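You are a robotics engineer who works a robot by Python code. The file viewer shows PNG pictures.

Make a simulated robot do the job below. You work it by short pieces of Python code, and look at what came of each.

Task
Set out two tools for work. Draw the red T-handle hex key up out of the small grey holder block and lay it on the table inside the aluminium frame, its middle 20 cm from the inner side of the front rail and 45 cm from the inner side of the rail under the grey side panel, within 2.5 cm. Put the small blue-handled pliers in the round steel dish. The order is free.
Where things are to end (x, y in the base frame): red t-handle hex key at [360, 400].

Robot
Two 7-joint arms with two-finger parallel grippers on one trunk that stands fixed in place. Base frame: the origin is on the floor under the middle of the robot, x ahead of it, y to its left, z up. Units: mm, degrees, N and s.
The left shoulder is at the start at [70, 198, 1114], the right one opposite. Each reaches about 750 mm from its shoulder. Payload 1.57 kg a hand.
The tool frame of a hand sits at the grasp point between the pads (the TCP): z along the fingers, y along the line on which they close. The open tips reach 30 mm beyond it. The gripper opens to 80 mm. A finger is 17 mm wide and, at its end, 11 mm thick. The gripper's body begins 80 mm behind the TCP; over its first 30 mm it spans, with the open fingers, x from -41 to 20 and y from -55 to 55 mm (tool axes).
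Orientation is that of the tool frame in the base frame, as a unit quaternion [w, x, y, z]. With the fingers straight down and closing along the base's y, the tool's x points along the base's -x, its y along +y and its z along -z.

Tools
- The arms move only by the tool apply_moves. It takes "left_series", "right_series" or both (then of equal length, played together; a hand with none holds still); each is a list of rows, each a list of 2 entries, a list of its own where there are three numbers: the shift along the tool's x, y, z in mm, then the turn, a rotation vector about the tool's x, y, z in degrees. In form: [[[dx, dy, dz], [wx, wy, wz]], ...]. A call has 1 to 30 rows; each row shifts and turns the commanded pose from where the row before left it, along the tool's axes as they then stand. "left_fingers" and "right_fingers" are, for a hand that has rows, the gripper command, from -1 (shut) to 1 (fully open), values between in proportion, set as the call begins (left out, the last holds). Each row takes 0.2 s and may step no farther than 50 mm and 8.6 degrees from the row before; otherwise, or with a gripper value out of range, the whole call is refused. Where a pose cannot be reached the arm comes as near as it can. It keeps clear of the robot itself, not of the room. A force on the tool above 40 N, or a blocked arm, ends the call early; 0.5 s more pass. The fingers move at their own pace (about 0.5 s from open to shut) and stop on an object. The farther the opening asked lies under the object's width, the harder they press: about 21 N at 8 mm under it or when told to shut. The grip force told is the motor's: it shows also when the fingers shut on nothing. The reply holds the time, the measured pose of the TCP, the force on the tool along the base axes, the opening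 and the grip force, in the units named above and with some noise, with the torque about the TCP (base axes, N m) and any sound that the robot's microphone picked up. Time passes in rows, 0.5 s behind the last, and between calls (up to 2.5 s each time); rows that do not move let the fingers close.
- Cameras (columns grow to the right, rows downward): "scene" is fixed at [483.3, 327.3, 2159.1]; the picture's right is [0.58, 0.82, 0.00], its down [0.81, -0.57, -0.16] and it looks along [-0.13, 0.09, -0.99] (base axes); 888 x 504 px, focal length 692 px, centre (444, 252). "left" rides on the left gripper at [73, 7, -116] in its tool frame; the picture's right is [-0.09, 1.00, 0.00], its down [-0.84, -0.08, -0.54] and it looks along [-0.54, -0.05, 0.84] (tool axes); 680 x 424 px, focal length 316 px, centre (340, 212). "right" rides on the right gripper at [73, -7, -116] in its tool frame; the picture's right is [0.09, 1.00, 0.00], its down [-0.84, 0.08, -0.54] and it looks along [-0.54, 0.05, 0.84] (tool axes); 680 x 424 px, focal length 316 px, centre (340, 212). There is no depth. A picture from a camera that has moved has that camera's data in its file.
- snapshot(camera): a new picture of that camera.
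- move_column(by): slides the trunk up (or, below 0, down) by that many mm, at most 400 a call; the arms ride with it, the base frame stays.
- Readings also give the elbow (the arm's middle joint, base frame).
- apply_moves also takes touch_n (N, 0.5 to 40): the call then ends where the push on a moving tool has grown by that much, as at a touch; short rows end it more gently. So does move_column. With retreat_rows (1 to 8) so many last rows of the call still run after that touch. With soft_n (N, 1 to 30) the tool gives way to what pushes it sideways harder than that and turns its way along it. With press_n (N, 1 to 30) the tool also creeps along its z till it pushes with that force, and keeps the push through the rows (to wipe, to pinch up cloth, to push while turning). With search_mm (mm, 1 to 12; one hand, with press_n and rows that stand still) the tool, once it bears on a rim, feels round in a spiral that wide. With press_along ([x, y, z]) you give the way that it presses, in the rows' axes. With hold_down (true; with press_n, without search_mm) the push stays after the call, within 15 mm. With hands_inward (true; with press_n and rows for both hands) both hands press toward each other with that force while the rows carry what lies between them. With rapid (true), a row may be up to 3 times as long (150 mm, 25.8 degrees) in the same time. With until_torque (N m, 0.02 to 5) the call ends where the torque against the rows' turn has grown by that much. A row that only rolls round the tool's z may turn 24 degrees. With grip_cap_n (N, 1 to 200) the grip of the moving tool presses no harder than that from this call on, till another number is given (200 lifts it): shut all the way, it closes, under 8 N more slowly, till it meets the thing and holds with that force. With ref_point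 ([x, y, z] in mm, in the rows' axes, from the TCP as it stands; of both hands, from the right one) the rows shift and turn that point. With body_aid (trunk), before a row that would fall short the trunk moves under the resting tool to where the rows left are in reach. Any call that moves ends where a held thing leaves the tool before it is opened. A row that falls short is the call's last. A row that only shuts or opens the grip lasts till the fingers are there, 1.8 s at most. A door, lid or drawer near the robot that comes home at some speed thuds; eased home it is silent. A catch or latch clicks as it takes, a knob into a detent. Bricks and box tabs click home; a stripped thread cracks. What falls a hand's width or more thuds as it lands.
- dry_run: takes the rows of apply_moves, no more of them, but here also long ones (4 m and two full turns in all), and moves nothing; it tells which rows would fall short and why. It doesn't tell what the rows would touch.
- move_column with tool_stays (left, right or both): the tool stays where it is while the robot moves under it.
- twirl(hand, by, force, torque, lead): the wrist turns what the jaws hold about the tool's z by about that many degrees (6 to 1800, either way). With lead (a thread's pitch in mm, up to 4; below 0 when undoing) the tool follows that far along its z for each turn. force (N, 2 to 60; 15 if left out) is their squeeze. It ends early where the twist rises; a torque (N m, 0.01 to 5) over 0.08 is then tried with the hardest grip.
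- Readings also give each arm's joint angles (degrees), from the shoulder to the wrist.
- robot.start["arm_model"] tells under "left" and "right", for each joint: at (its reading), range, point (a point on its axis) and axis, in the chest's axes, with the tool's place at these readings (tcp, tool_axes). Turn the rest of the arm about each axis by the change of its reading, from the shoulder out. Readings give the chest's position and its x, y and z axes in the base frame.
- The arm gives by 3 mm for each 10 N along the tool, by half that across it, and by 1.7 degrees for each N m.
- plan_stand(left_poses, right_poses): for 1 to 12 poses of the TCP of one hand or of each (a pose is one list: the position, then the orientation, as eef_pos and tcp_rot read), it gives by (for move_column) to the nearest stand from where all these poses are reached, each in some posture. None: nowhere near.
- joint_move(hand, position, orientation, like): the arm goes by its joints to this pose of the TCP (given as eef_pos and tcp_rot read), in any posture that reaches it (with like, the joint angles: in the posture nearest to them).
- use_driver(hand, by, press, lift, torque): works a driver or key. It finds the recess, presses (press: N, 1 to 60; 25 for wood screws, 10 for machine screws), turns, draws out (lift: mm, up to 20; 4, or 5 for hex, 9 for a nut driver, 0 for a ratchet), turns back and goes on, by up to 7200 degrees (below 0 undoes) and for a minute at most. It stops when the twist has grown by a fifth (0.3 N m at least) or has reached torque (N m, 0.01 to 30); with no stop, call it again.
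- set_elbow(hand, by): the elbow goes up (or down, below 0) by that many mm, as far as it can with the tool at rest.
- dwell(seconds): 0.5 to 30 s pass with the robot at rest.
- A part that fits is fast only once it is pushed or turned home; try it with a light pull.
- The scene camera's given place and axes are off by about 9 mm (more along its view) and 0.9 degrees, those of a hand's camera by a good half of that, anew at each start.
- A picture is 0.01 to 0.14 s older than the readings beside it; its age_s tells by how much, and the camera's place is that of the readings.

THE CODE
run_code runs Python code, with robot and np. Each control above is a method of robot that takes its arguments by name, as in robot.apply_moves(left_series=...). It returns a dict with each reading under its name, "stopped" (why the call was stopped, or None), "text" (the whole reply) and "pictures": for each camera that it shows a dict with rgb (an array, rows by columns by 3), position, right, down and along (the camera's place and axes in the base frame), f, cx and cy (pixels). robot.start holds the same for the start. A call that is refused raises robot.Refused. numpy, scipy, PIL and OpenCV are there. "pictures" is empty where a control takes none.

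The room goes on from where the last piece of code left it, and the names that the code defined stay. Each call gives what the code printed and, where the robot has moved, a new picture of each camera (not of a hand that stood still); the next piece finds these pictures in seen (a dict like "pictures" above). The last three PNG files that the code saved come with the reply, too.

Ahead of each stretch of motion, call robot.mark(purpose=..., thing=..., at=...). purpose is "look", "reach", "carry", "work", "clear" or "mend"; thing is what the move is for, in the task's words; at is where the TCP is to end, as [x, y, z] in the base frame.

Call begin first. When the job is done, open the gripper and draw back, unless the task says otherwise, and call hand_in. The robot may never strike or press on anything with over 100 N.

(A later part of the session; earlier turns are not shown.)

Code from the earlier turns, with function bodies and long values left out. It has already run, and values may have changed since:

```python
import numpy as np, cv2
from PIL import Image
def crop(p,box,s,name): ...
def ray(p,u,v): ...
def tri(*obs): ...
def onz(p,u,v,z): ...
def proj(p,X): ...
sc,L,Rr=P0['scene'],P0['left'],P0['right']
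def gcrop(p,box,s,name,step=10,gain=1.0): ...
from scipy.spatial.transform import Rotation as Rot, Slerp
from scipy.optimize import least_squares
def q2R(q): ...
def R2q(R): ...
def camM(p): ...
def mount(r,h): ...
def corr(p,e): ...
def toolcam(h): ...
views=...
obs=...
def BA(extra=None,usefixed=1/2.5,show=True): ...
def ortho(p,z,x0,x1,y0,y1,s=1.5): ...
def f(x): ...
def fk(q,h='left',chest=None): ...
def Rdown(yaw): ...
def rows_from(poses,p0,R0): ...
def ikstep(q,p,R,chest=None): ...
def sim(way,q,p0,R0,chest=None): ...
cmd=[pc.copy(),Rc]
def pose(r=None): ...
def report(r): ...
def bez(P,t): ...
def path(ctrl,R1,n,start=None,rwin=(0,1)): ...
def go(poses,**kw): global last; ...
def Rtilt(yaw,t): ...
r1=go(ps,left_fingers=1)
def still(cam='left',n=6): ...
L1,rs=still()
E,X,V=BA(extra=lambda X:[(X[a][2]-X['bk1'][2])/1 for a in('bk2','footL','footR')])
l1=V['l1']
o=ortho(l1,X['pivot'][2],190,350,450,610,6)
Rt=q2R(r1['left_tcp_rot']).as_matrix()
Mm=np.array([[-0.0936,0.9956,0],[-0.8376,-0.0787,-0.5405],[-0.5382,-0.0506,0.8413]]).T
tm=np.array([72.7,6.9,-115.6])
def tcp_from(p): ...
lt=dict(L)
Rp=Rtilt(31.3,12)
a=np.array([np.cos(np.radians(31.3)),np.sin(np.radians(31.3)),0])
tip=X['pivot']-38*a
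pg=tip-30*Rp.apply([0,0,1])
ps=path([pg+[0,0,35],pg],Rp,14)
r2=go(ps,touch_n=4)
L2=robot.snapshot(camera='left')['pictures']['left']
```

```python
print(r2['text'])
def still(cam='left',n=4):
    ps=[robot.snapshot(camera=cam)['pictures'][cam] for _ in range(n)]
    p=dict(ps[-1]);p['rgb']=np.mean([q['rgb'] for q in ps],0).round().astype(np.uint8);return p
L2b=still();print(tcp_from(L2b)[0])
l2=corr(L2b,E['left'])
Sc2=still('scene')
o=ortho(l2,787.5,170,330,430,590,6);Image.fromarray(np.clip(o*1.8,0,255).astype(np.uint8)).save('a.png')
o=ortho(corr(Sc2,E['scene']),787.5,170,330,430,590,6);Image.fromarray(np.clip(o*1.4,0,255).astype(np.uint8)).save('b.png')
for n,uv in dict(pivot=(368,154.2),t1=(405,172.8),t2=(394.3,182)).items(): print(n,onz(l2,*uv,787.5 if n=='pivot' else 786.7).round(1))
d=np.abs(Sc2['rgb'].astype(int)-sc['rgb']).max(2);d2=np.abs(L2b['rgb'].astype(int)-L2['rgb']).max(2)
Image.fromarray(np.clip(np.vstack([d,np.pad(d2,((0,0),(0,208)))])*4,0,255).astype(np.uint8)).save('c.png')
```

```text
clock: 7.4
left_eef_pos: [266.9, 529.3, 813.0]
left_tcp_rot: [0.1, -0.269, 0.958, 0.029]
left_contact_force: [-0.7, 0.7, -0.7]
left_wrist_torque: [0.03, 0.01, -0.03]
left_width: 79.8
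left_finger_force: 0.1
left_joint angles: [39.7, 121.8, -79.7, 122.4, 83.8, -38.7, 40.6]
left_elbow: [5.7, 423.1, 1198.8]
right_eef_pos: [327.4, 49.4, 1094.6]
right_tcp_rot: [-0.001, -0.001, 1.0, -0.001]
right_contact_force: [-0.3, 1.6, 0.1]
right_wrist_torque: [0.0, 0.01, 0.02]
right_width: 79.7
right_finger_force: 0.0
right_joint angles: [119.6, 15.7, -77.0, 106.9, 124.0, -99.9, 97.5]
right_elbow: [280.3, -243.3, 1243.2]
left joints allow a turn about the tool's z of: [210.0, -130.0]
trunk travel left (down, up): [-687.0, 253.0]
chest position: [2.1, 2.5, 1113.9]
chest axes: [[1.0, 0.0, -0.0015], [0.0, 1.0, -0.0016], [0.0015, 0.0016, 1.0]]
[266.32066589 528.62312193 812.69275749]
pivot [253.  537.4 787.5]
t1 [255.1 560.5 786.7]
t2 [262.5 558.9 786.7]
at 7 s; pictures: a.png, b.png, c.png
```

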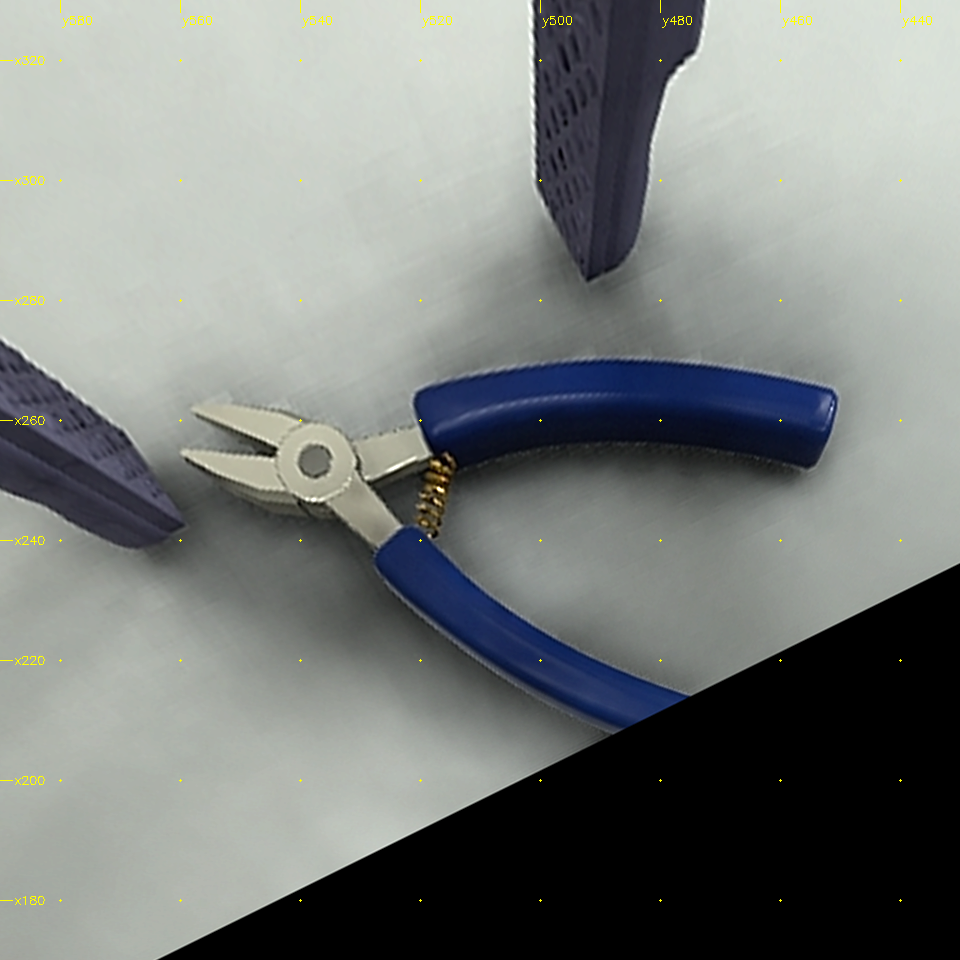

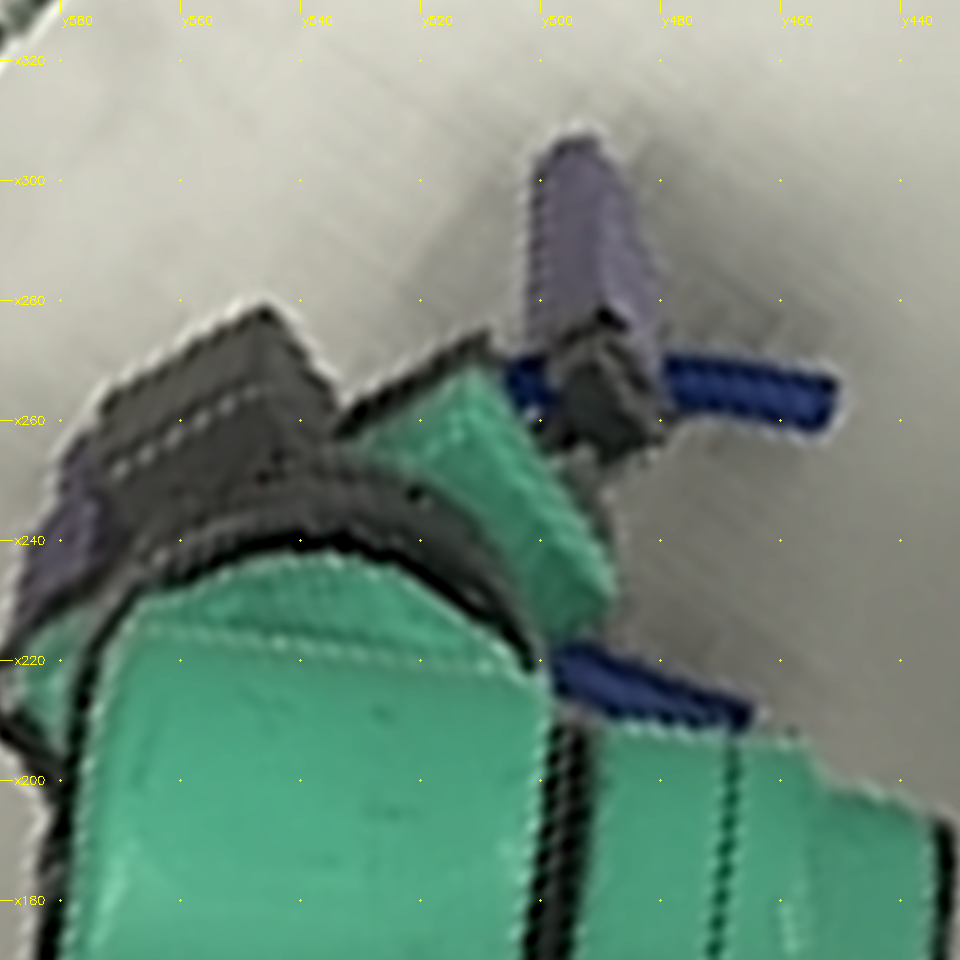

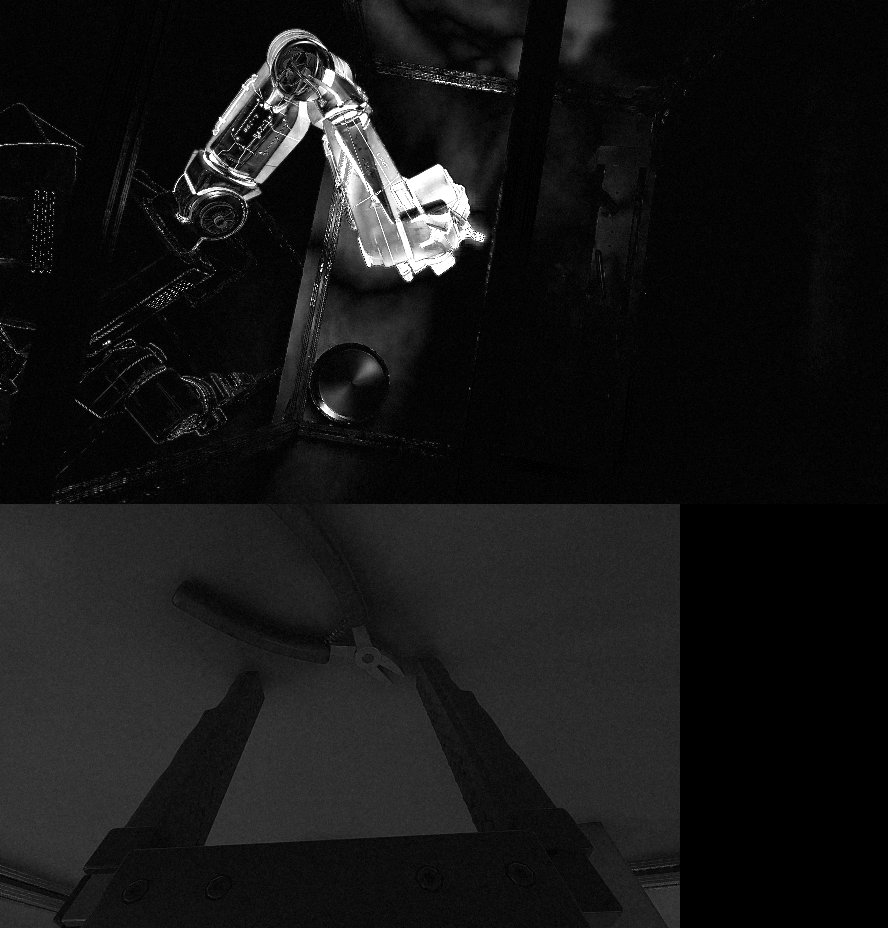

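```python
hd=75.7;piv=np.array([253,537.4,787.5])
Rp=Rtilt(hd,12);a=np.array([np.cos(np.radians(hd)),np.sin(np.radians(hd)),0])
tip=piv-37*a+[0.8,0.5,0];tip[2]=783.3
pg=tip-30*Rp.apply([0,0,1]);print(pg)
ps=path([cmd[0]+[0,0,28],cmd[0]+[0,0,32],pg+[0,0,32],pg+[0,0,28],pg],Rp,18,rwin=(0.17,0.8))
for p,R in ps: print((p+R.apply([0,-45,30])).round(),(p+R.apply([0,45,30])).round())
t=robot.dry_run(left_series=rows_from(ps,*cmd))['text'];print(t)
if t.startswith('every'):
    robot.mark(purpose='mend',thing='small blue-handled pliers',at=pg.tolist())
    r3=go(ps,touch_n=4)
    L3=still();print(tcp_from(L3)[0]);l3=corr(L3,E['left'])
    gcrop(L3,(220,20,470,290),5,'a.png',20,1.8)
```

```text
[243.12041706 496.00232696 812.64442802]
[297. 495. 785.] [250. 572. 785.]
[297. 495. 788.] [250. 572. 788.]
[297. 495. 792.] [250. 572. 792.]
[297. 495. 797.] [249. 571. 797.]
[298. 495. 802.] [247. 569. 802.]
[298. 495. 806.] [243. 566. 806.]
[298. 495. 809.] [237. 560. 809.]
[298. 494. 811.] [230. 553. 811.]
[296. 492. 812.] [222. 544. 812.]
[294. 491. 811.] [215. 535. 811.]
[292. 491. 809.] [209. 527. 809.]
[290. 491. 806.] [205. 520. 806.]
[289. 491. 802.] [203. 516. 802.]
[289. 491. 797.] [201. 514. 797.]
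[288. 491. 792.] [201. 513. 792.]
[288. 491. 787.] [201. 513. 787.]
[288. 491. 784.] [201. 513. 784.]
[288. 491. 783.] [201. 513. 783.]
every row is in reach
stopped None t 11.6
  left_eef_pos [242.1, 495.1, 813.4]
  left_tcp_rot [0.08, -0.61, 0.786, 0.064]
  left_contact_force [-0.6, -0.3, 0.5]
  left_wrist_torque [0.0, 0.02, -0.01]
  left_width 79.8
  left_finger_force 0.0
  left_joint angles [37.4, 123.9, -79.8, 133.0, 69.9, -46.9, 100.4]
  left_elbow [2.5, 421.1, 1210.6]
  chest position [2.1, 2.4, 1113.9]
  right_eef_pos [327.5, 49.4, 1094.6]
 + left joints allow a turn about the tool's z of [360.0, -70.0]
  meas-cmd [-1.  -0.9  0.8] [-0.19  0.23 -0.05]
[242.31234244 495.81561411 814.54691315]
at 12 s; pictures: scene, left, a.png
```

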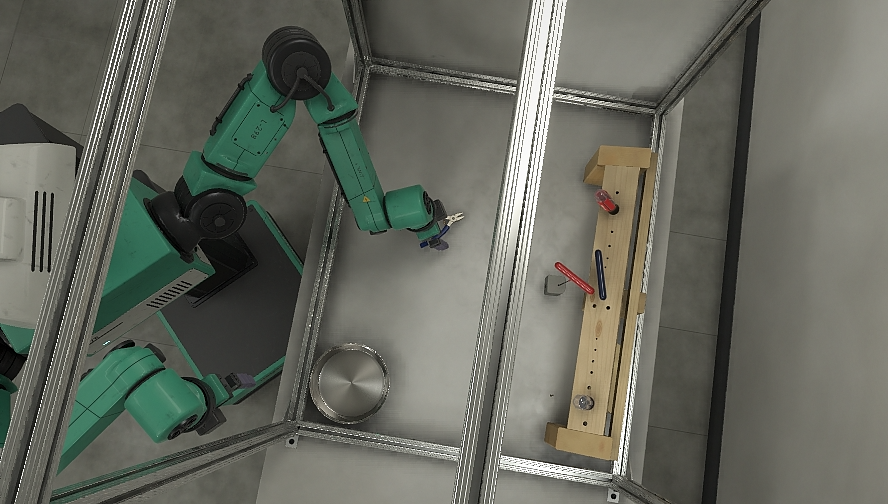

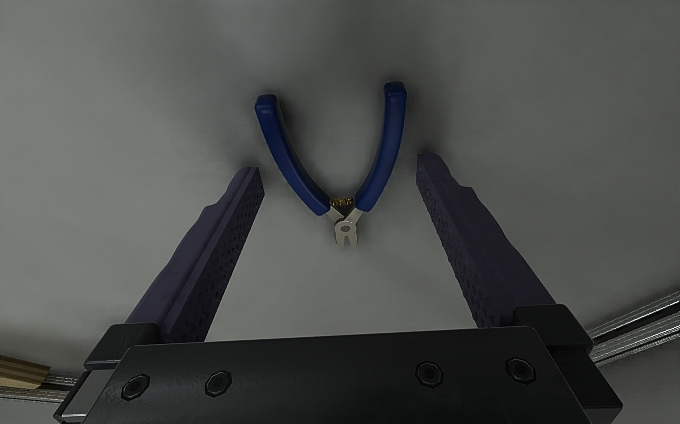

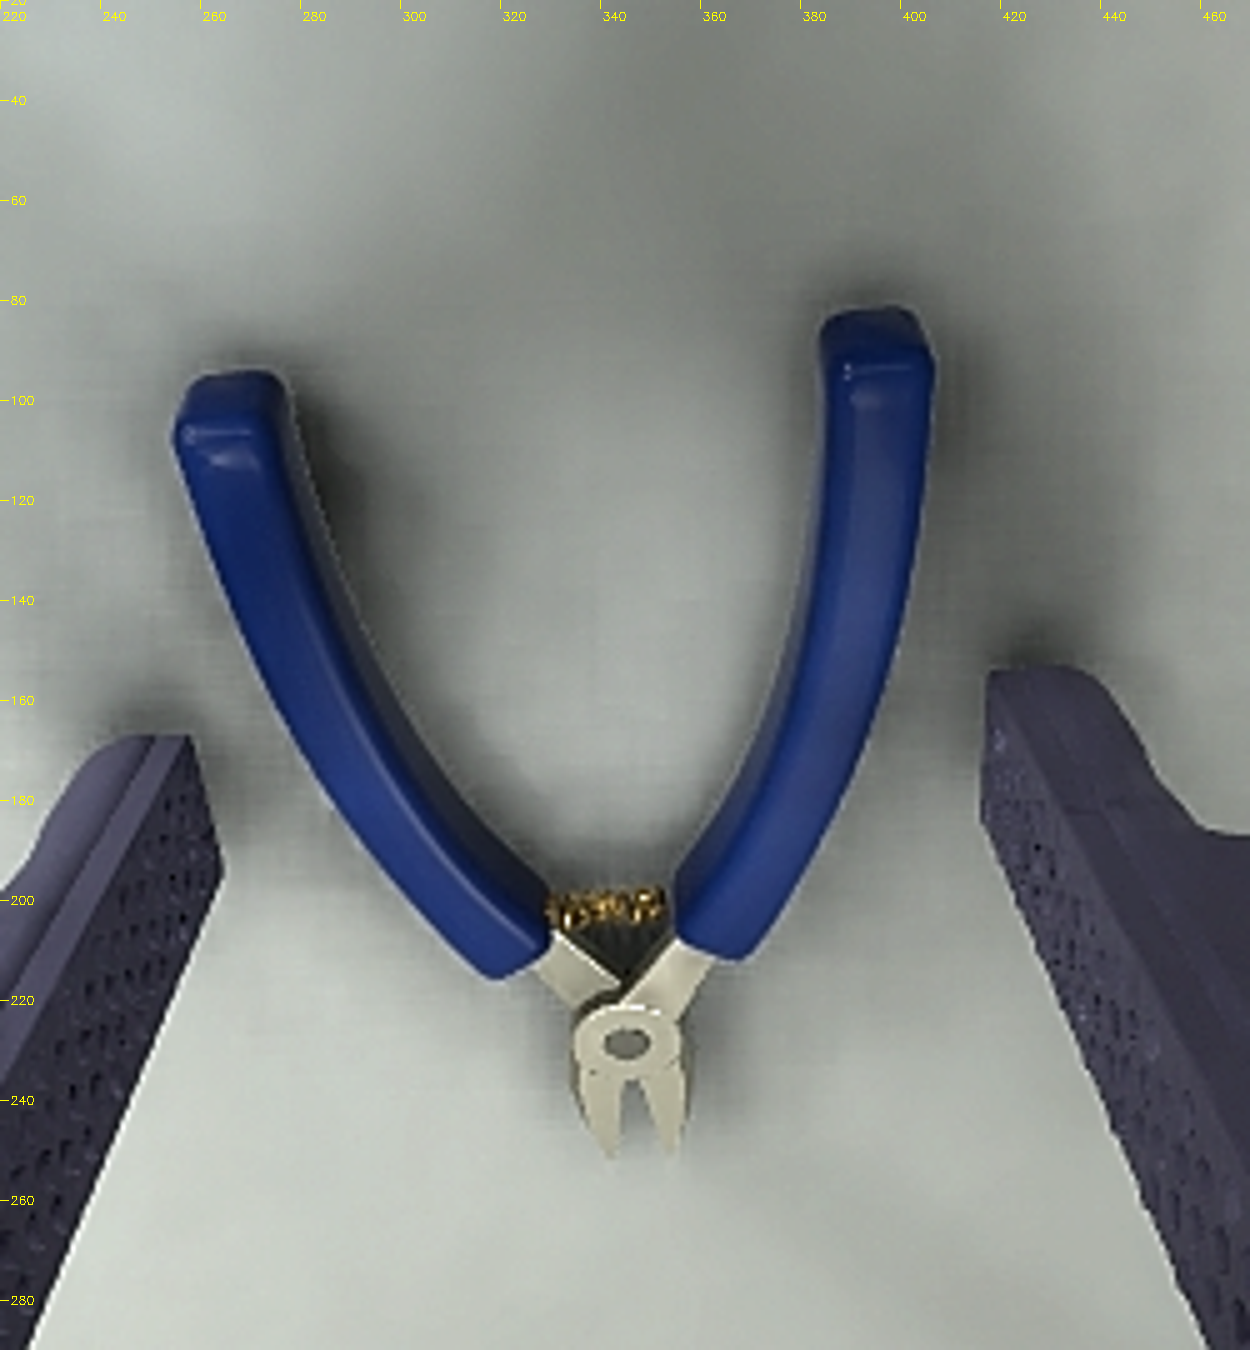

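```python
print(tri((l2,368,154.2),(l3,345.3,228.6)),tri((l2,405,172.8),(l3,354.2,251)),tri((l2,394.3,182),(l3,342.2,252)))
# scale check: same outline seen from two heights
for z in (783,785,787,789):
    w=lambda l,a,b:np.linalg.norm(onz(l,*a,z)-onz(l,*b,z))
    print(z,w(l1,(286,98),(386.9,89.5)),w(l3,(254.8,107),(406.8,93.5)), w(l1,(345.2,189.7),(336.5,93)),w(l3,(345.3,228.6),(331,99)))
ltc=corr(lt,E['left'])
for uv in((258.3,167),(265,194),(417.8,154.2),(416,184)):
    o,d=ray(ltc,*uv);y=39.9*np.sign(uv[0]-340);print((o+d*(y-o[1])/d[1]).round(1))
```

```text
(array([252.1, 536.4, 791.1]), [1.1, 1.1]) (array([253.6, 558.4, 791.2]), [1.0, 1.0]) (array([261.2, 557.3, 790.6]), [1.0, 1.0])
783 65.52445784955854 67.05928076271577 83.06377420354067 84.9186825061561
785 64.86374410296452 66.05044391374979 82.2262033290701 83.6411696085605
787 64.20303035637038 65.04160706478376 81.38863245459943 82.3636567109648
789 63.542316609776265 64.03277021581772 80.5510615801288 81.08614381336925
[  9.5 -39.9  24.6]
[ -5.9 -39.9  24.5]
[ 6.6 39.9 30.6]
[-10.9  39.9  31.5]
at 12 s; pictures: none, as the robot has not moved
```

```python
robot.mark(purpose='reach',thing='small blue-handled pliers',at=cmd[0].tolist())
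r4=go([tuple(cmd)]*2,left_fingers=-1,grip_cap_n=14)
L4=still();l4=corr(L4,E['left'])
gcrop(L4,(220,20,470,290),5,'a.png',20,1.8)
```

```text
stopped None t 13.8
  left_eef_pos [242.5, 495.0, 813.8]
  left_tcp_rot [0.084, -0.609, 0.786, 0.063]
  left_contact_force [0.2, -0.3, 0.4]
  left_wrist_torque [-0.01, -0.01, -0.04]
  left_width 40.4
  left_finger_force 11.9
  left_joint angles [37.4, 124.1, -80.0, 133.2, 69.5, -46.4, 100.6]
  left_elbow [3.0, 420.2, 1209.9]
  chest position [2.2, 2.3, 1113.9]
  right_eef_pos [327.5, 49.3, 1094.6]
 + left_mean force [0.07, -0.01, 0.12]
 + right_mean force [0.13, 0.07, 0.02]
 + left joints allow a turn about the tool's z of [360.0, -70.0]
 + heard thud
  meas-cmd [-0.6 -1.   1.2] [ 0.01 -0.2  -0.18]
at 14 s; pictures: scene, left, a.png
```

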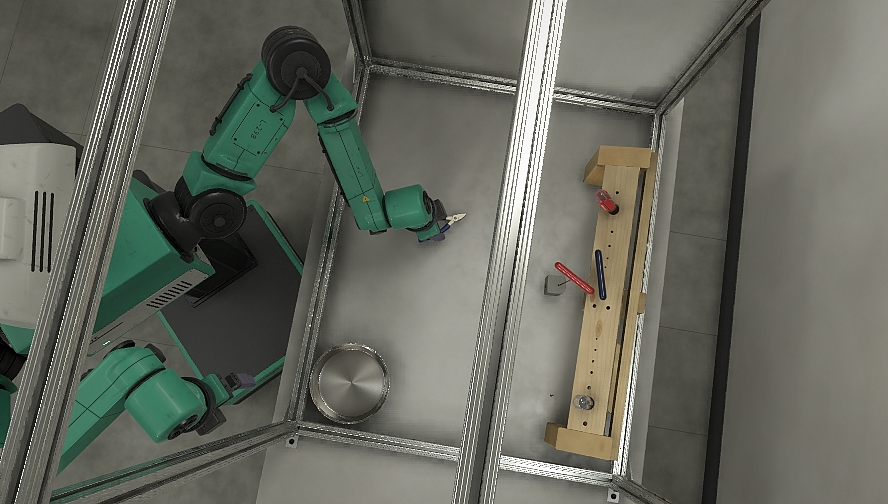

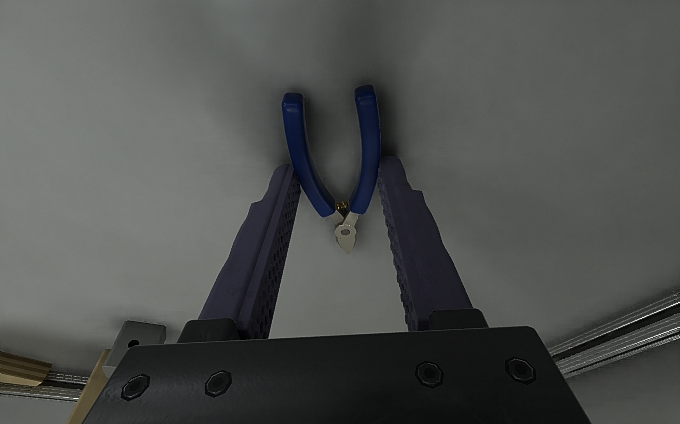

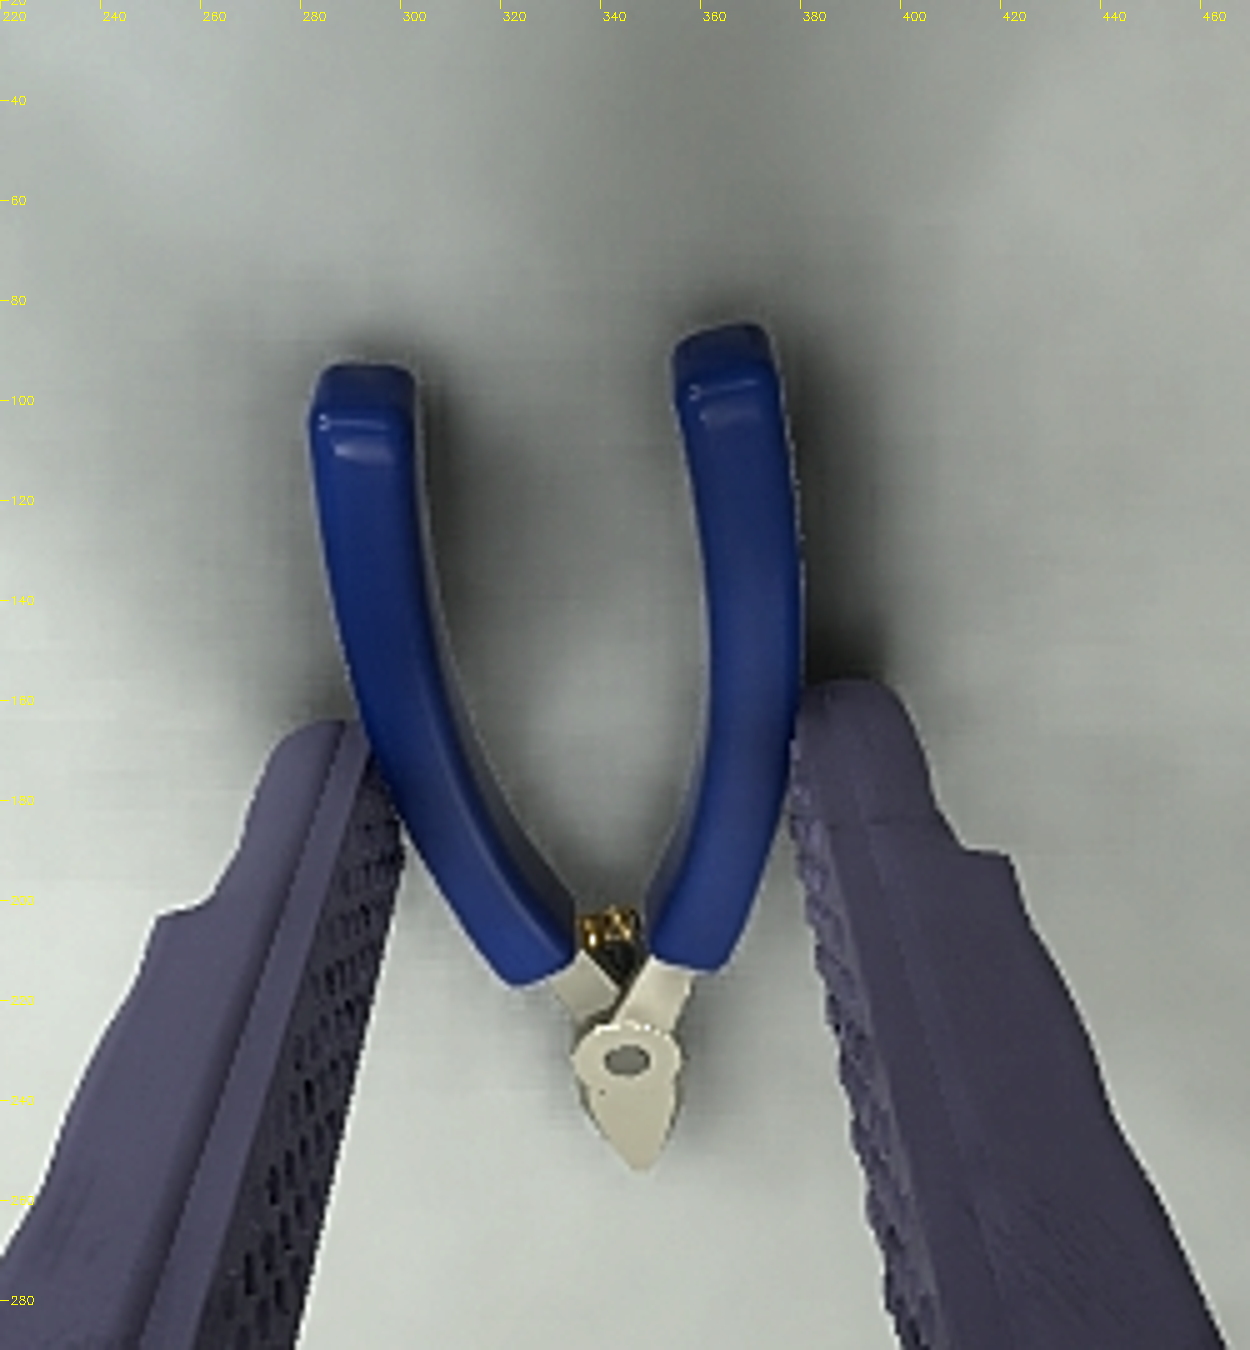

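```python
def bluemask(p):
    a=p['rgb'].astype(float);return (a[...,2]>1.6*a[...,0]+4)&(a[...,2]>1.3*a[...,1])
hd=-30;Rd=Rtilt(hd,12);a=np.array([np.cos(np.radians(hd)),np.sin(np.radians(hd)),0])
tip=np.array([404.3,189,850.])-5*a;pdh=tip-30*Rd.apply([0,0,1])
lift=path([cmd[0]+[0,0,25]],cmd[1],4)
ps=path([lift[-1][0]+[0,0,70],pdh+[0,0,35],pdh],Rd,21,start=lift[-1])
t=robot.dry_run(left_series=rows_from(lift+ps,*cmd))['text'];print(t)
if t.startswith('every'):
    robot.mark(purpose='carry',thing='small blue-handled pliers',at=pdh.tolist())
    r5=go(lift,grip_cap_n=19)
    L5=still(n=2);m4,m5=bluemask(L4),bluemask(L5);iou=(m4&m5).sum()/(m4|m5).sum();print('iou',iou)
    if iou>0.8 and not r5['stopped']:
        r6=go(ps);L6=still();l6=corr(L6,E['left']);print(tcp_from(L6)[0])
        gcrop(L6,(170,0,510,290),4,'a.png',20,1.3)
```

```text
left hand would fall short: row 13, 14, 16 (row 13: joint 4, 6 at its end (1 is at the shoulder); short by 34.0 mm and 8.0 degrees; another posture of the arm reaches the last pose; with body_aid the robot looks for a place from which the rows are in reach)
at 14 s; pictures: scene
```

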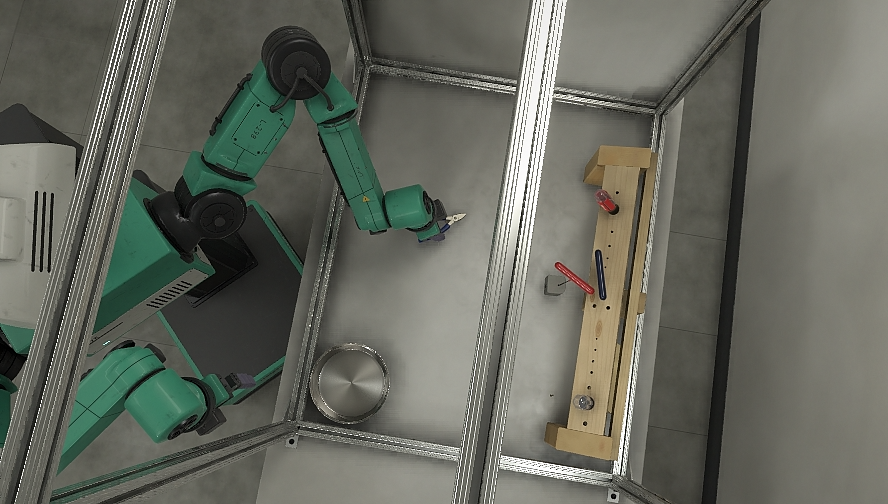

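```python
for hd in (-45,-60):
    Rd=Rtilt(hd,12);a=np.array([np.cos(np.radians(hd)),np.sin(np.radians(hd)),0])
    tip=np.array([404.3,189,845.])-5*a;pdh=tip-30*Rd.apply([0,0,1])
    ps=path([lift[-1][0]+[80,0,30],pdh+[25,170,5],pdh],Rd,25,start=lift[-1])
    rows=rows_from(lift+ps,*cmd);print(hd,max(np.linalg.norm(r[1]) for r in rows),robot.dry_run(left_series=rows)['text'])
    sim((lift+ps)[4::4],r4['left_joint angles'],*cmd)
```

```text
-45 7.578815707188125 every row is in reach
[244. 496. 838.] [ 39. 127. -77. 134.  75. -49.  97.] e0.000 elbow [  -4.  415. 1219.] wrist [ 233.  454. 1043.] housing end [ 199.  367. 1024.]
[266. 493. 846.] [ 39. 125. -73. 133.  77. -50.  85.] e0.000 elbow [1.000e+00 4.190e+02 1.214e+03] wrist [ 247.  453. 1051.] housing end [ 214.  367. 1031.]
[313. 466. 859.] [ 39. 119. -66. 132.  81. -53.  65.] e0.000 elbow [  16.  429. 1200.] wrist [ 280.  438. 1064.] housing end [ 243.  352. 1047.]
[365. 400. 870.] [ 39. 109. -56. 132.  82. -60.  43.] e0.000 elbow [  45.  443. 1171.] wrist [ 322.  391. 1076.] housing end [ 273.  311. 1062.]
[396. 308. 875.] [ 40.  93. -50. 135.  79. -70.  27.] e0.000 elbow [  89.  450. 1121.] wrist [ 354.  320. 1081.] housing end [ 289.  252. 1072.]
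[400. 228. 875.] [ 42.  78. -49. 137.  76. -80.  18.] e0.000 elbow [ 132.  439. 1074.] wrist [ 365.  255. 1081.] housing end [ 288.  200. 1075.]
[396. 197. 874.] [ 43.  72. -51. 137.  74. -84.  15.] e0.000 elbow [ 149.  431. 1057.] wrist [ 366.  228. 1080.] housing end [ 284.  180. 1075.]
-60 8.52067350012783 every row is in reach
[244. 496. 838.] [ 39. 127. -77. 134.  75. -49.  97.] e0.000 elbow [  -4.  415. 1219.] wrist [ 233.  454. 1043.] housing end [ 199.  367. 1024.]
[266. 493. 846.] [ 39. 125. -73. 133.  77. -49.  84.] e0.000 elbow [1.000e+00 4.190e+02 1.215e+03] wrist [ 246.  454. 1051.] housing end [ 213.  367. 1032.]
[314. 467. 859.] [ 39. 120. -66. 131.  82. -52.  60.] e0.000 elbow [  15.  428. 1201.] wrist [ 279.  440. 1064.] housing end [ 243.  354. 1047.]
[366. 401. 870.] [ 40. 109. -57. 131.  84. -59.  33.] e0.000 elbow [  44.  443. 1171.] wrist [ 323.  398. 1076.] housing end [ 277.  316. 1065.]
[398. 309. 875.] [ 40.  93. -49. 132.  83. -70.  13.] e0.000 elbow [  90.  450. 1120.] wrist [ 359.  330. 1081.] housing end [ 297.  258. 1076.]
[402. 230. 875.] [ 43.  78. -49. 134.  80. -80.   1.] e0.000 elbow [ 134.  439. 1074.] wrist [ 375.  264. 1081.] housing end [ 299.  206. 1080.]
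[399. 199. 874.] [ 44.  72. -50. 134.  78. -84.  -3.] e0.000 elbow [ 152.  430. 1057.] wrist [ 377.  237. 1080.] housing end [ 297.  185. 1081.]
at 14 s; pictures: scene
```

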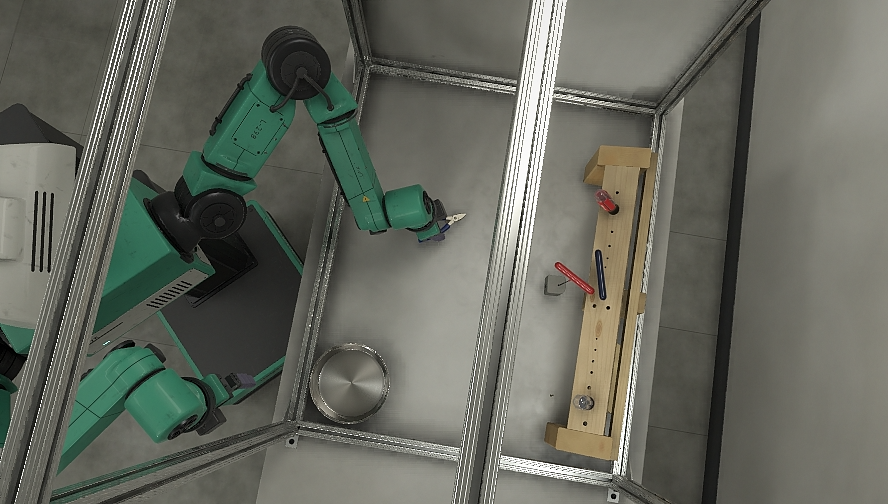

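```python
hd=-45
Rd=Rtilt(hd,12);a=np.array([np.cos(np.radians(hd)),np.sin(np.radians(hd)),0])
tip=np.array([404.3,189,845.])-5*a;pdh=tip-30*Rd.apply([0,0,1])
ps=path([lift[-1][0]+[80,0,30],pdh+[25,170,8],pdh],Rd,23,start=lift[-1])
robot.mark(purpose='carry',thing='small blue-handled pliers',at=pdh.tolist())
r5=go(lift,grip_cap_n=19)
L5=still(n=2);m4,m5=bluemask(L4),bluemask(L5);iou=(m4&m5).sum()/(m4|m5).sum();print('iou',iou)
t=robot.dry_run(left_series=rows_from(ps,*cmd))['text'];print(t)
if iou>0.8 and not r5['stopped'] and t.startswith('every'):
    r6=go(ps);L6=still();l6=corr(L6,E['left']);print(tcp_from(L6)[0])
    gcrop(L6,(170,0,510,290),4,'a.png',20,1.3)
```

```text
stopped None t 14.9
  left_eef_pos [242.6, 495.0, 839.5]
  left_tcp_rot [0.083, -0.609, 0.786, 0.062]
  left_contact_force [-0.2, -0.1, -0.5]
  left_wrist_torque [-0.02, 0.0, 0.0]
  left_width 40.5
  left_finger_force 20.1
  left_joint angles [40.1, 127.5, -77.3, 135.1, 75.0, -49.7, 96.6]
  left_elbow [-11.3, 412.1, 1221.2]
  chest position [2.2, 2.4, 1113.9]
  right_eef_pos [327.6, 49.4, 1094.6]
 + left joints allow a turn about the tool's z of [270.0, -80.0]
  meas-cmd [-0.5 -1.   1.9] [-0.15 -0.18 -0.18]
iou 0.9849105410648846
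every row is in reach
stopped None t 19.8
  left_eef_pos [393.7, 197.0, 876.3]
  left_tcp_rot [0.1, 0.381, 0.918, -0.042]
  left_contact_force [-1.1, 0.2, -0.8]
  left_wrist_torque [0.02, 0.02, -0.01]
  left_width 40.5
  left_finger_force 20.0
  left_joint angles [42.5, 73.5, -50.0, 138.6, 74.1, -83.0, 15.1]
  left_elbow [145.4, 431.4, 1061.5]
  chest position [4.0, 1.5, 1115.0]
  right_eef_pos [327.5, 49.5, 1094.5]
 + left joints allow a turn about the tool's z of [180.0, -160.0]
  meas-cmd [-2.7  0.1  2. ] [-0.36 -0.28 -0.09]
[393.88273898 196.73191329 875.34058789]
at 20 s; pictures: scene, left, a.png
```

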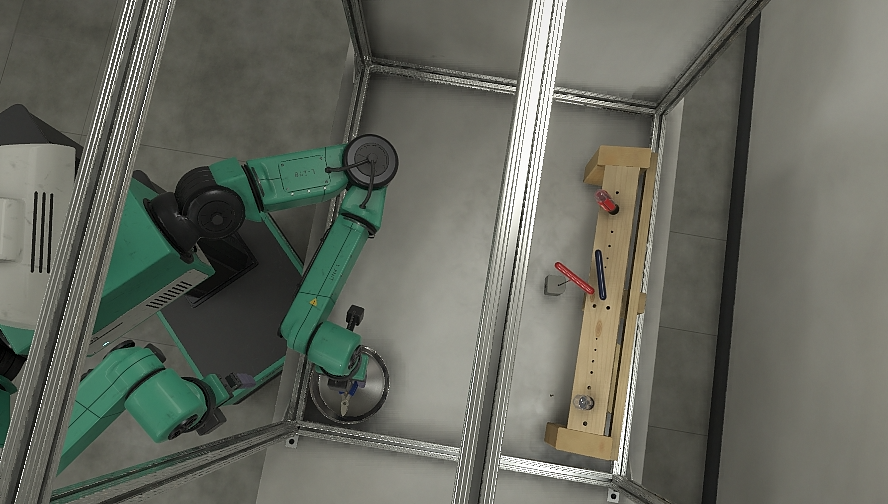

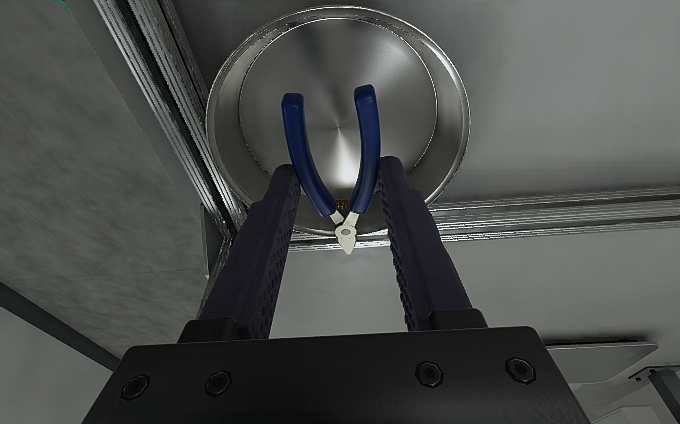

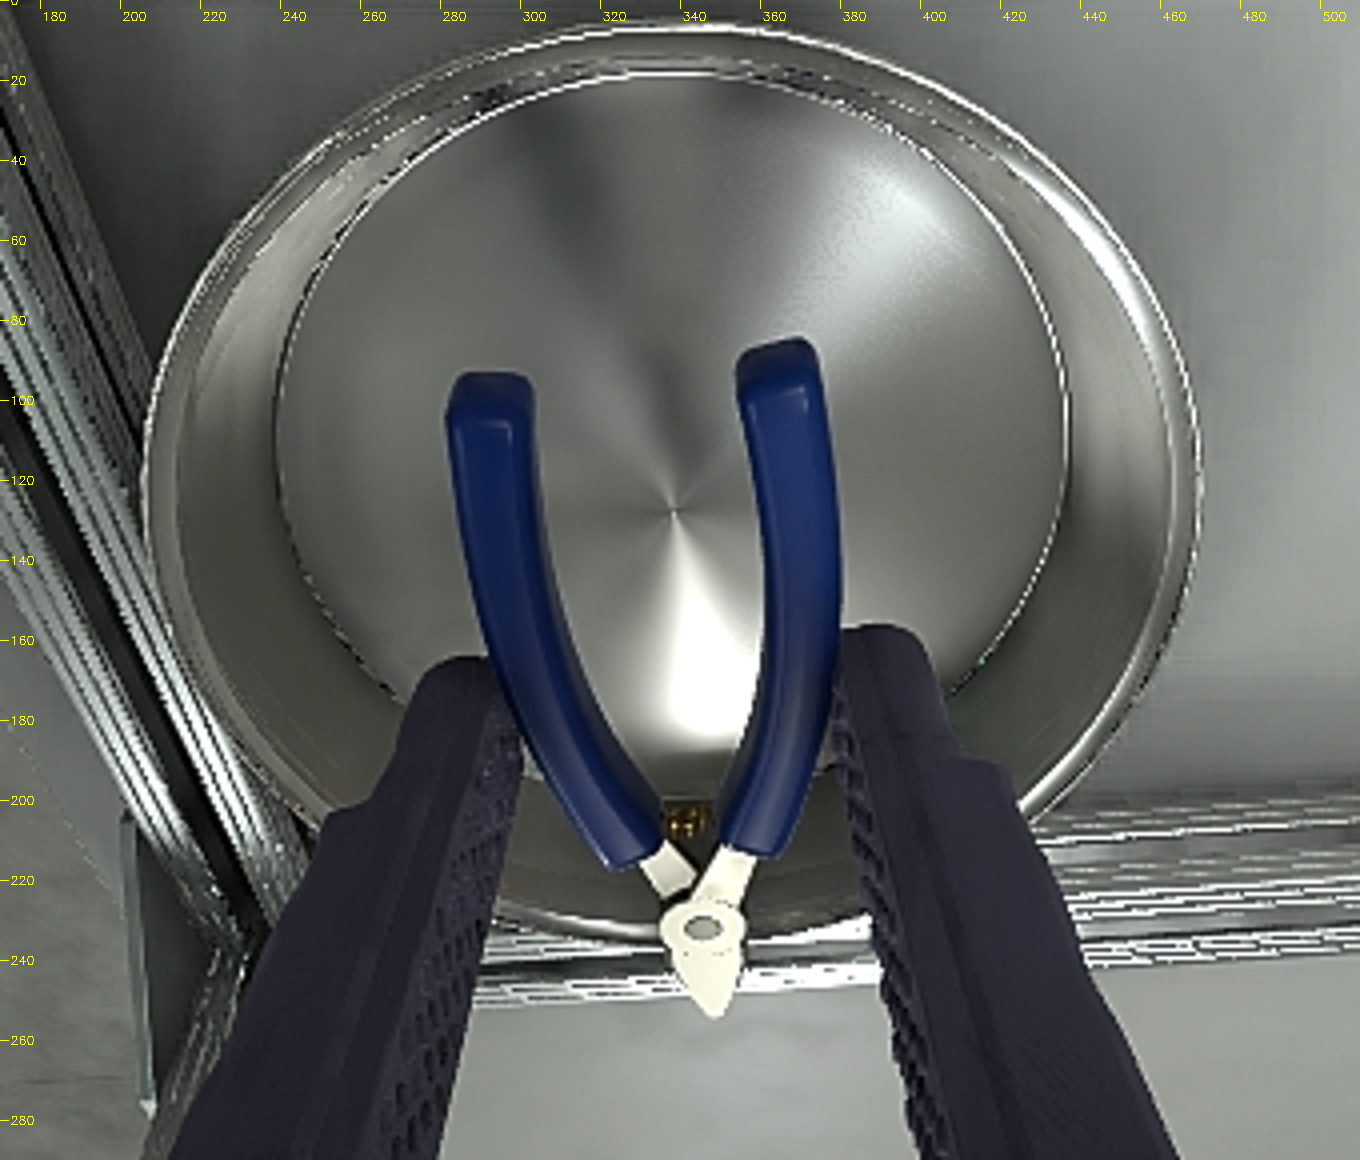

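```python
views['l6']=('left',L6);obs['dish']['l6']=(338.4,127.7)
ex=lambda X:[(X[a][2]-X['bk1'][2])/1 for a in('bk2','footL','footR')]
E,X,V=BA(extra=ex,show=False);print(E,{k:X[k].round(1) for k in('dish','hole','bk1','pivot')})
l6=V['l6'];l4=corr(L4,E['left']);c=X['dish'];print({v:(proj(V[v],c)-uv).round(1) for v,uv in obs['dish'].items()})
for uv in[(338,18.3),(238.8,108),(436.8,105),(341,199.5)]: d=onz(l6,*uv,c[2])-c;print(d.round(1),np.linalg.norm(d).round(1))
p4,R4=tcp_from(L4);p6,R6=tcp_from(L6);print(p4,p6)
for uv,z in[((348.4,254),787.5),((283,103),789),((375,94),789)]:
    w=onz(l4,*uv,z);tl=R4.inv().apply(w-p4);d=p6+R6.apply(tl)-c;print(tl.round(1),d.round(1),np.linalg.norm(d[:2]).round(1))
```

```text
{'scene': array([ 2.66869279, -2.16949305, 11.74264319,  0.61066583,  0.69627706,
        0.37050004]), 'left': array([ 0.92824643,  1.28563973, -3.34650898, -0.20547481, -0.05789203,
       -0.27918095]), 'right': array([-0.83710941, -4.50584742, -0.03748634,  0.27623775, -0.03847195,
       -0.07031423])} {'dish': array([402.4, 188.2, 788.5]), 'hole': array([482.9, 621. , 820.1]), 'bk1': array([456.3, 617. , 780.5]), 'pivot': array([304.4, 552.6, 787.4])}
{'s0': array([ 0.5, -0.4]), 'l0': array([-0.6,  0.6]), 'r0': array([-0.4, -0.3]), 'l6': array([ 0.1, -0.2])}
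[-40.9  48.7   0. ] 63.6
[-57.3 -29.4   0. ] 64.4
[37.7 51.7  0. ] 64.0
[ 43.4 -49.    0. ] 65.4
[242.53371625 496.29964215 814.92322193] [393.88273898 196.73191329 875.34058789]
[-63.9   0.5  41.6] [ 42.3 -41.5  59.9] 59.3
[ 41.9 -19.6  17.7] [-48.7  20.8  60.7] 52.9
[42.1 19.2 17.5] [-21.5  48.4  60.7] 53.0
at 20 s; pictures: none, as the robot has not moved
```

```python
steps=[2,4,5,5,5,5,5,5,4,3,2,2,1.5,1.5]+[1]*13
ps=[(cmd[0]-[0,0,d],cmd[1]) for d in np.cumsum(steps)];print(ps[-1][0])
robot.mark(purpose='carry',thing='small blue-handled pliers',at=[cmd[0][0],cmd[0][1],821])
r7=go(ps,touch_n=2.5)
L7=still();print(tcp_from(L7)[0]);gcrop(L7,(170,0,510,290),4,'a.png',20,1.3)
```

```text
[396.3539931  196.9460069  811.34442802]
stopped stopped in row 14 (left hand): the force on the tool changed by as much as was asked; the commanded pose now lies on the row's line, as far along as the tool got t 23.2
  left_eef_pos [395.2, 197.1, 828.8]
  left_tcp_rot [0.099, 0.38, 0.919, -0.042]
  left_contact_force [0.5, -0.9, -1.0]
  left_wrist_torque [-0.01, -0.02, -0.03]
  left_width 40.5
  left_finger_force 20.2
  left_joint angles [37.0, 71.8, -54.7, 135.6, 65.3, -77.3, 14.4]
  left_elbow [142.5, 425.1, 1045.0]
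  chest position [3.9, 1.5, 1114.9]
  right_eef_pos [327.5, 49.4, 1094.5]
 + left joints allow a turn about the tool's z of [180.0, -180.0]
 + stopped in row 14 (left hand) the force on the tool changed by as much as was asked; the commanded pose now lies on the row's line, as far along as the tool got
  meas-cmd [0. 0. 0.] [0. 0. 0.]
[395.46918582 196.68663236 827.44548608]
at 23 s; pictures: scene, left, a.png
```

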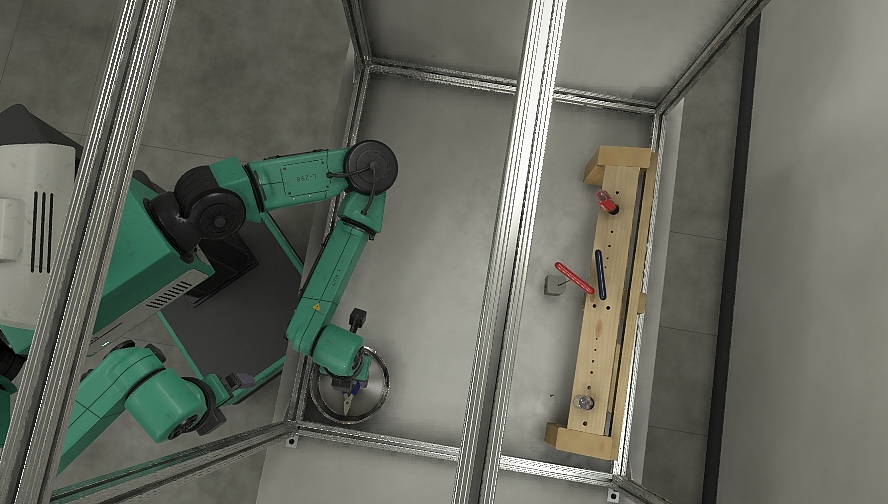

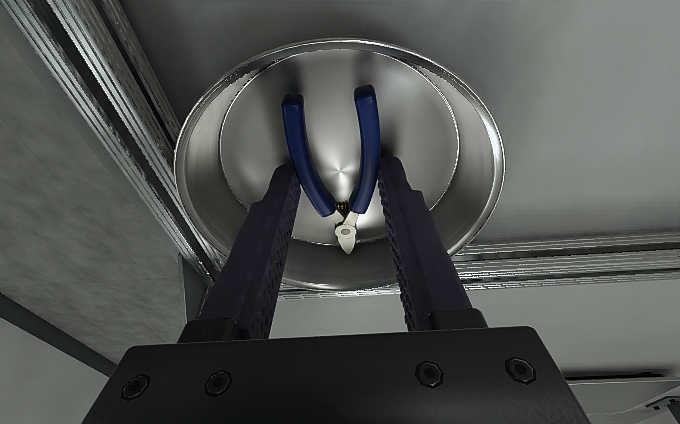

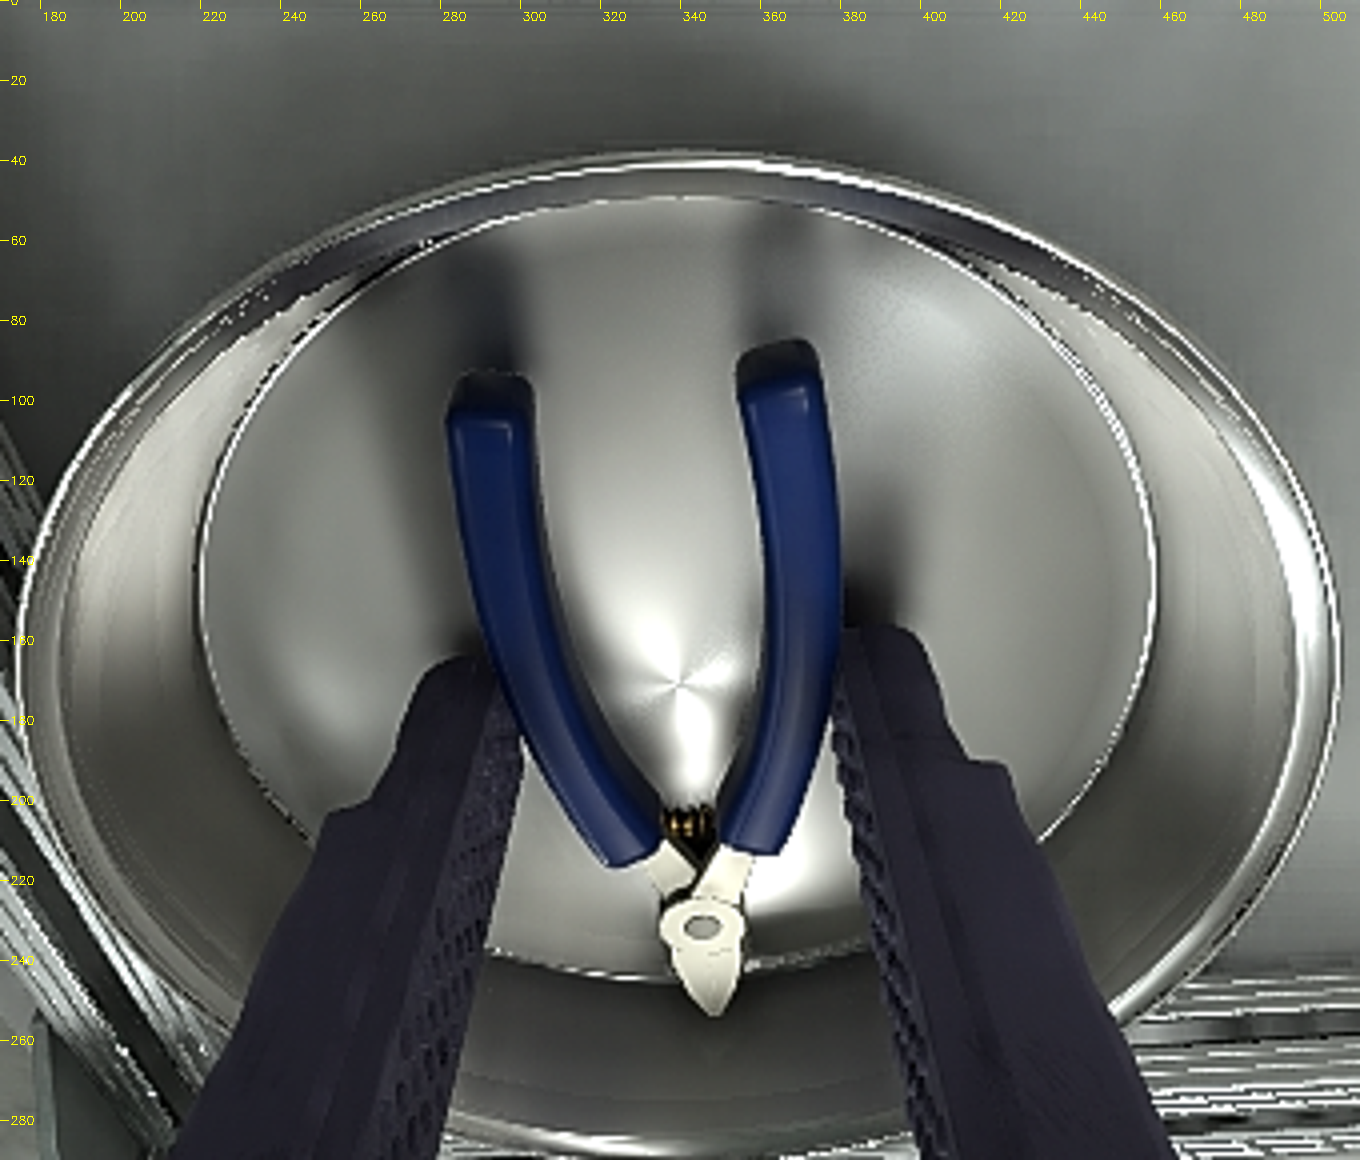

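```python
print(r7['text'])
l7=corr(L7,E['left'])
print(tri((l6,338.4,127.7),(l7,339.8,171.3)),tri((V['l0'],166.4,157),(l7,339.8,171.3)),tri((V['r0'],435.4,150.5),(l7,339.8,171.3)))
for z in(782,785,788,791,794,797):
    w=lambda l,a,b:np.linalg.norm(onz(l,*a,z)-onz(l,*b,z))
    def circ(l,pp):
        P=np.array([onz(l,*uv,z)[:2] for uv in pp]);s=least_squares(lambda x:np.linalg.norm(P-x[:2],axis=1)-x[2],[403,188,64]);return s.x.round(1)
    print(z,circ(l6,[(338,18.3),(238.8,108),(436.8,105),(341,199.5)]),circ(l7,[(220,145),(459,143),(333,245.3)]))
print((bluemask(L7)&bluemask(L6)).sum()/(bluemask(L7)|bluemask(L6)).sum())
Sc7=still('scene');gcrop(Sc7,(270,300,410,440),8,'a.png',10,1.2)
```

```text
clock: 23.2
left_eef_pos: [395.2, 197.1, 828.8]
left_tcp_rot: [0.099, 0.38, 0.919, -0.042]
left_contact_force: [0.5, -0.9, -1.0]
left_wrist_torque: [-0.01, -0.02, -0.03]
left_width: 40.5
left_finger_force: 20.2
left_joint angles: [37.0, 71.8, -54.7, 135.6, 65.3, -77.3, 14.4]
left_elbow: [142.5, 425.1, 1045.0]
right_eef_pos: [327.5, 49.4, 1094.5]
right_tcp_rot: [-0.001, -0.001, 1.0, -0.001]
right_contact_force: [0.6, 0.8, 0.1]
right_wrist_torque: [-0.01, -0.03, -0.02]
right_width: 79.7
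right_finger_force: 0.0
right_joint angles: [119.6, 15.6, -77.1, 107.1, 123.9, -99.7, 97.7]
right_elbow: [283.7, -240.8, 1243.0]
left joints allow a turn about the tool's z of: [180.0, -180.0]
trunk travel left (down, up): [-689.0, 251.0]
chest position: [3.9, 1.5, 1114.9]
chest axes: [[1.0, 0.0, -0.0021], [0.0, 1.0, -0.0011], [0.0021, 0.0011, 1.0]]
stopped in row 14 (left hand): the force on the tool changed by as much as was asked; the commanded pose now lies on the row's line, as far along as the tool got
(array([402.6, 189. , 789.6]), [0.7, 0.7]) (array([397.8, 195.8, 799.5]), [0.4, 0.4]) (array([403.2, 188.9, 788.5]), [0.4, 0.4])
782 [405.3 184.5  66.7] [407.8 184.2  67.5]
785 [404.2 185.8  65.7] [406.2 186.   66.1]
788 [403.  187.2  64.6] [404.7 187.8  64.7]
791 [401.9 188.5  63.6] [403.1 189.6  63.3]
794 [400.7 189.8  62.6] [401.6 191.3  61.9]
797 [399.5 191.2  61.5] [400.  193.1  60.5]
0.908231496426101
at 23 s; pictures: a.png
```

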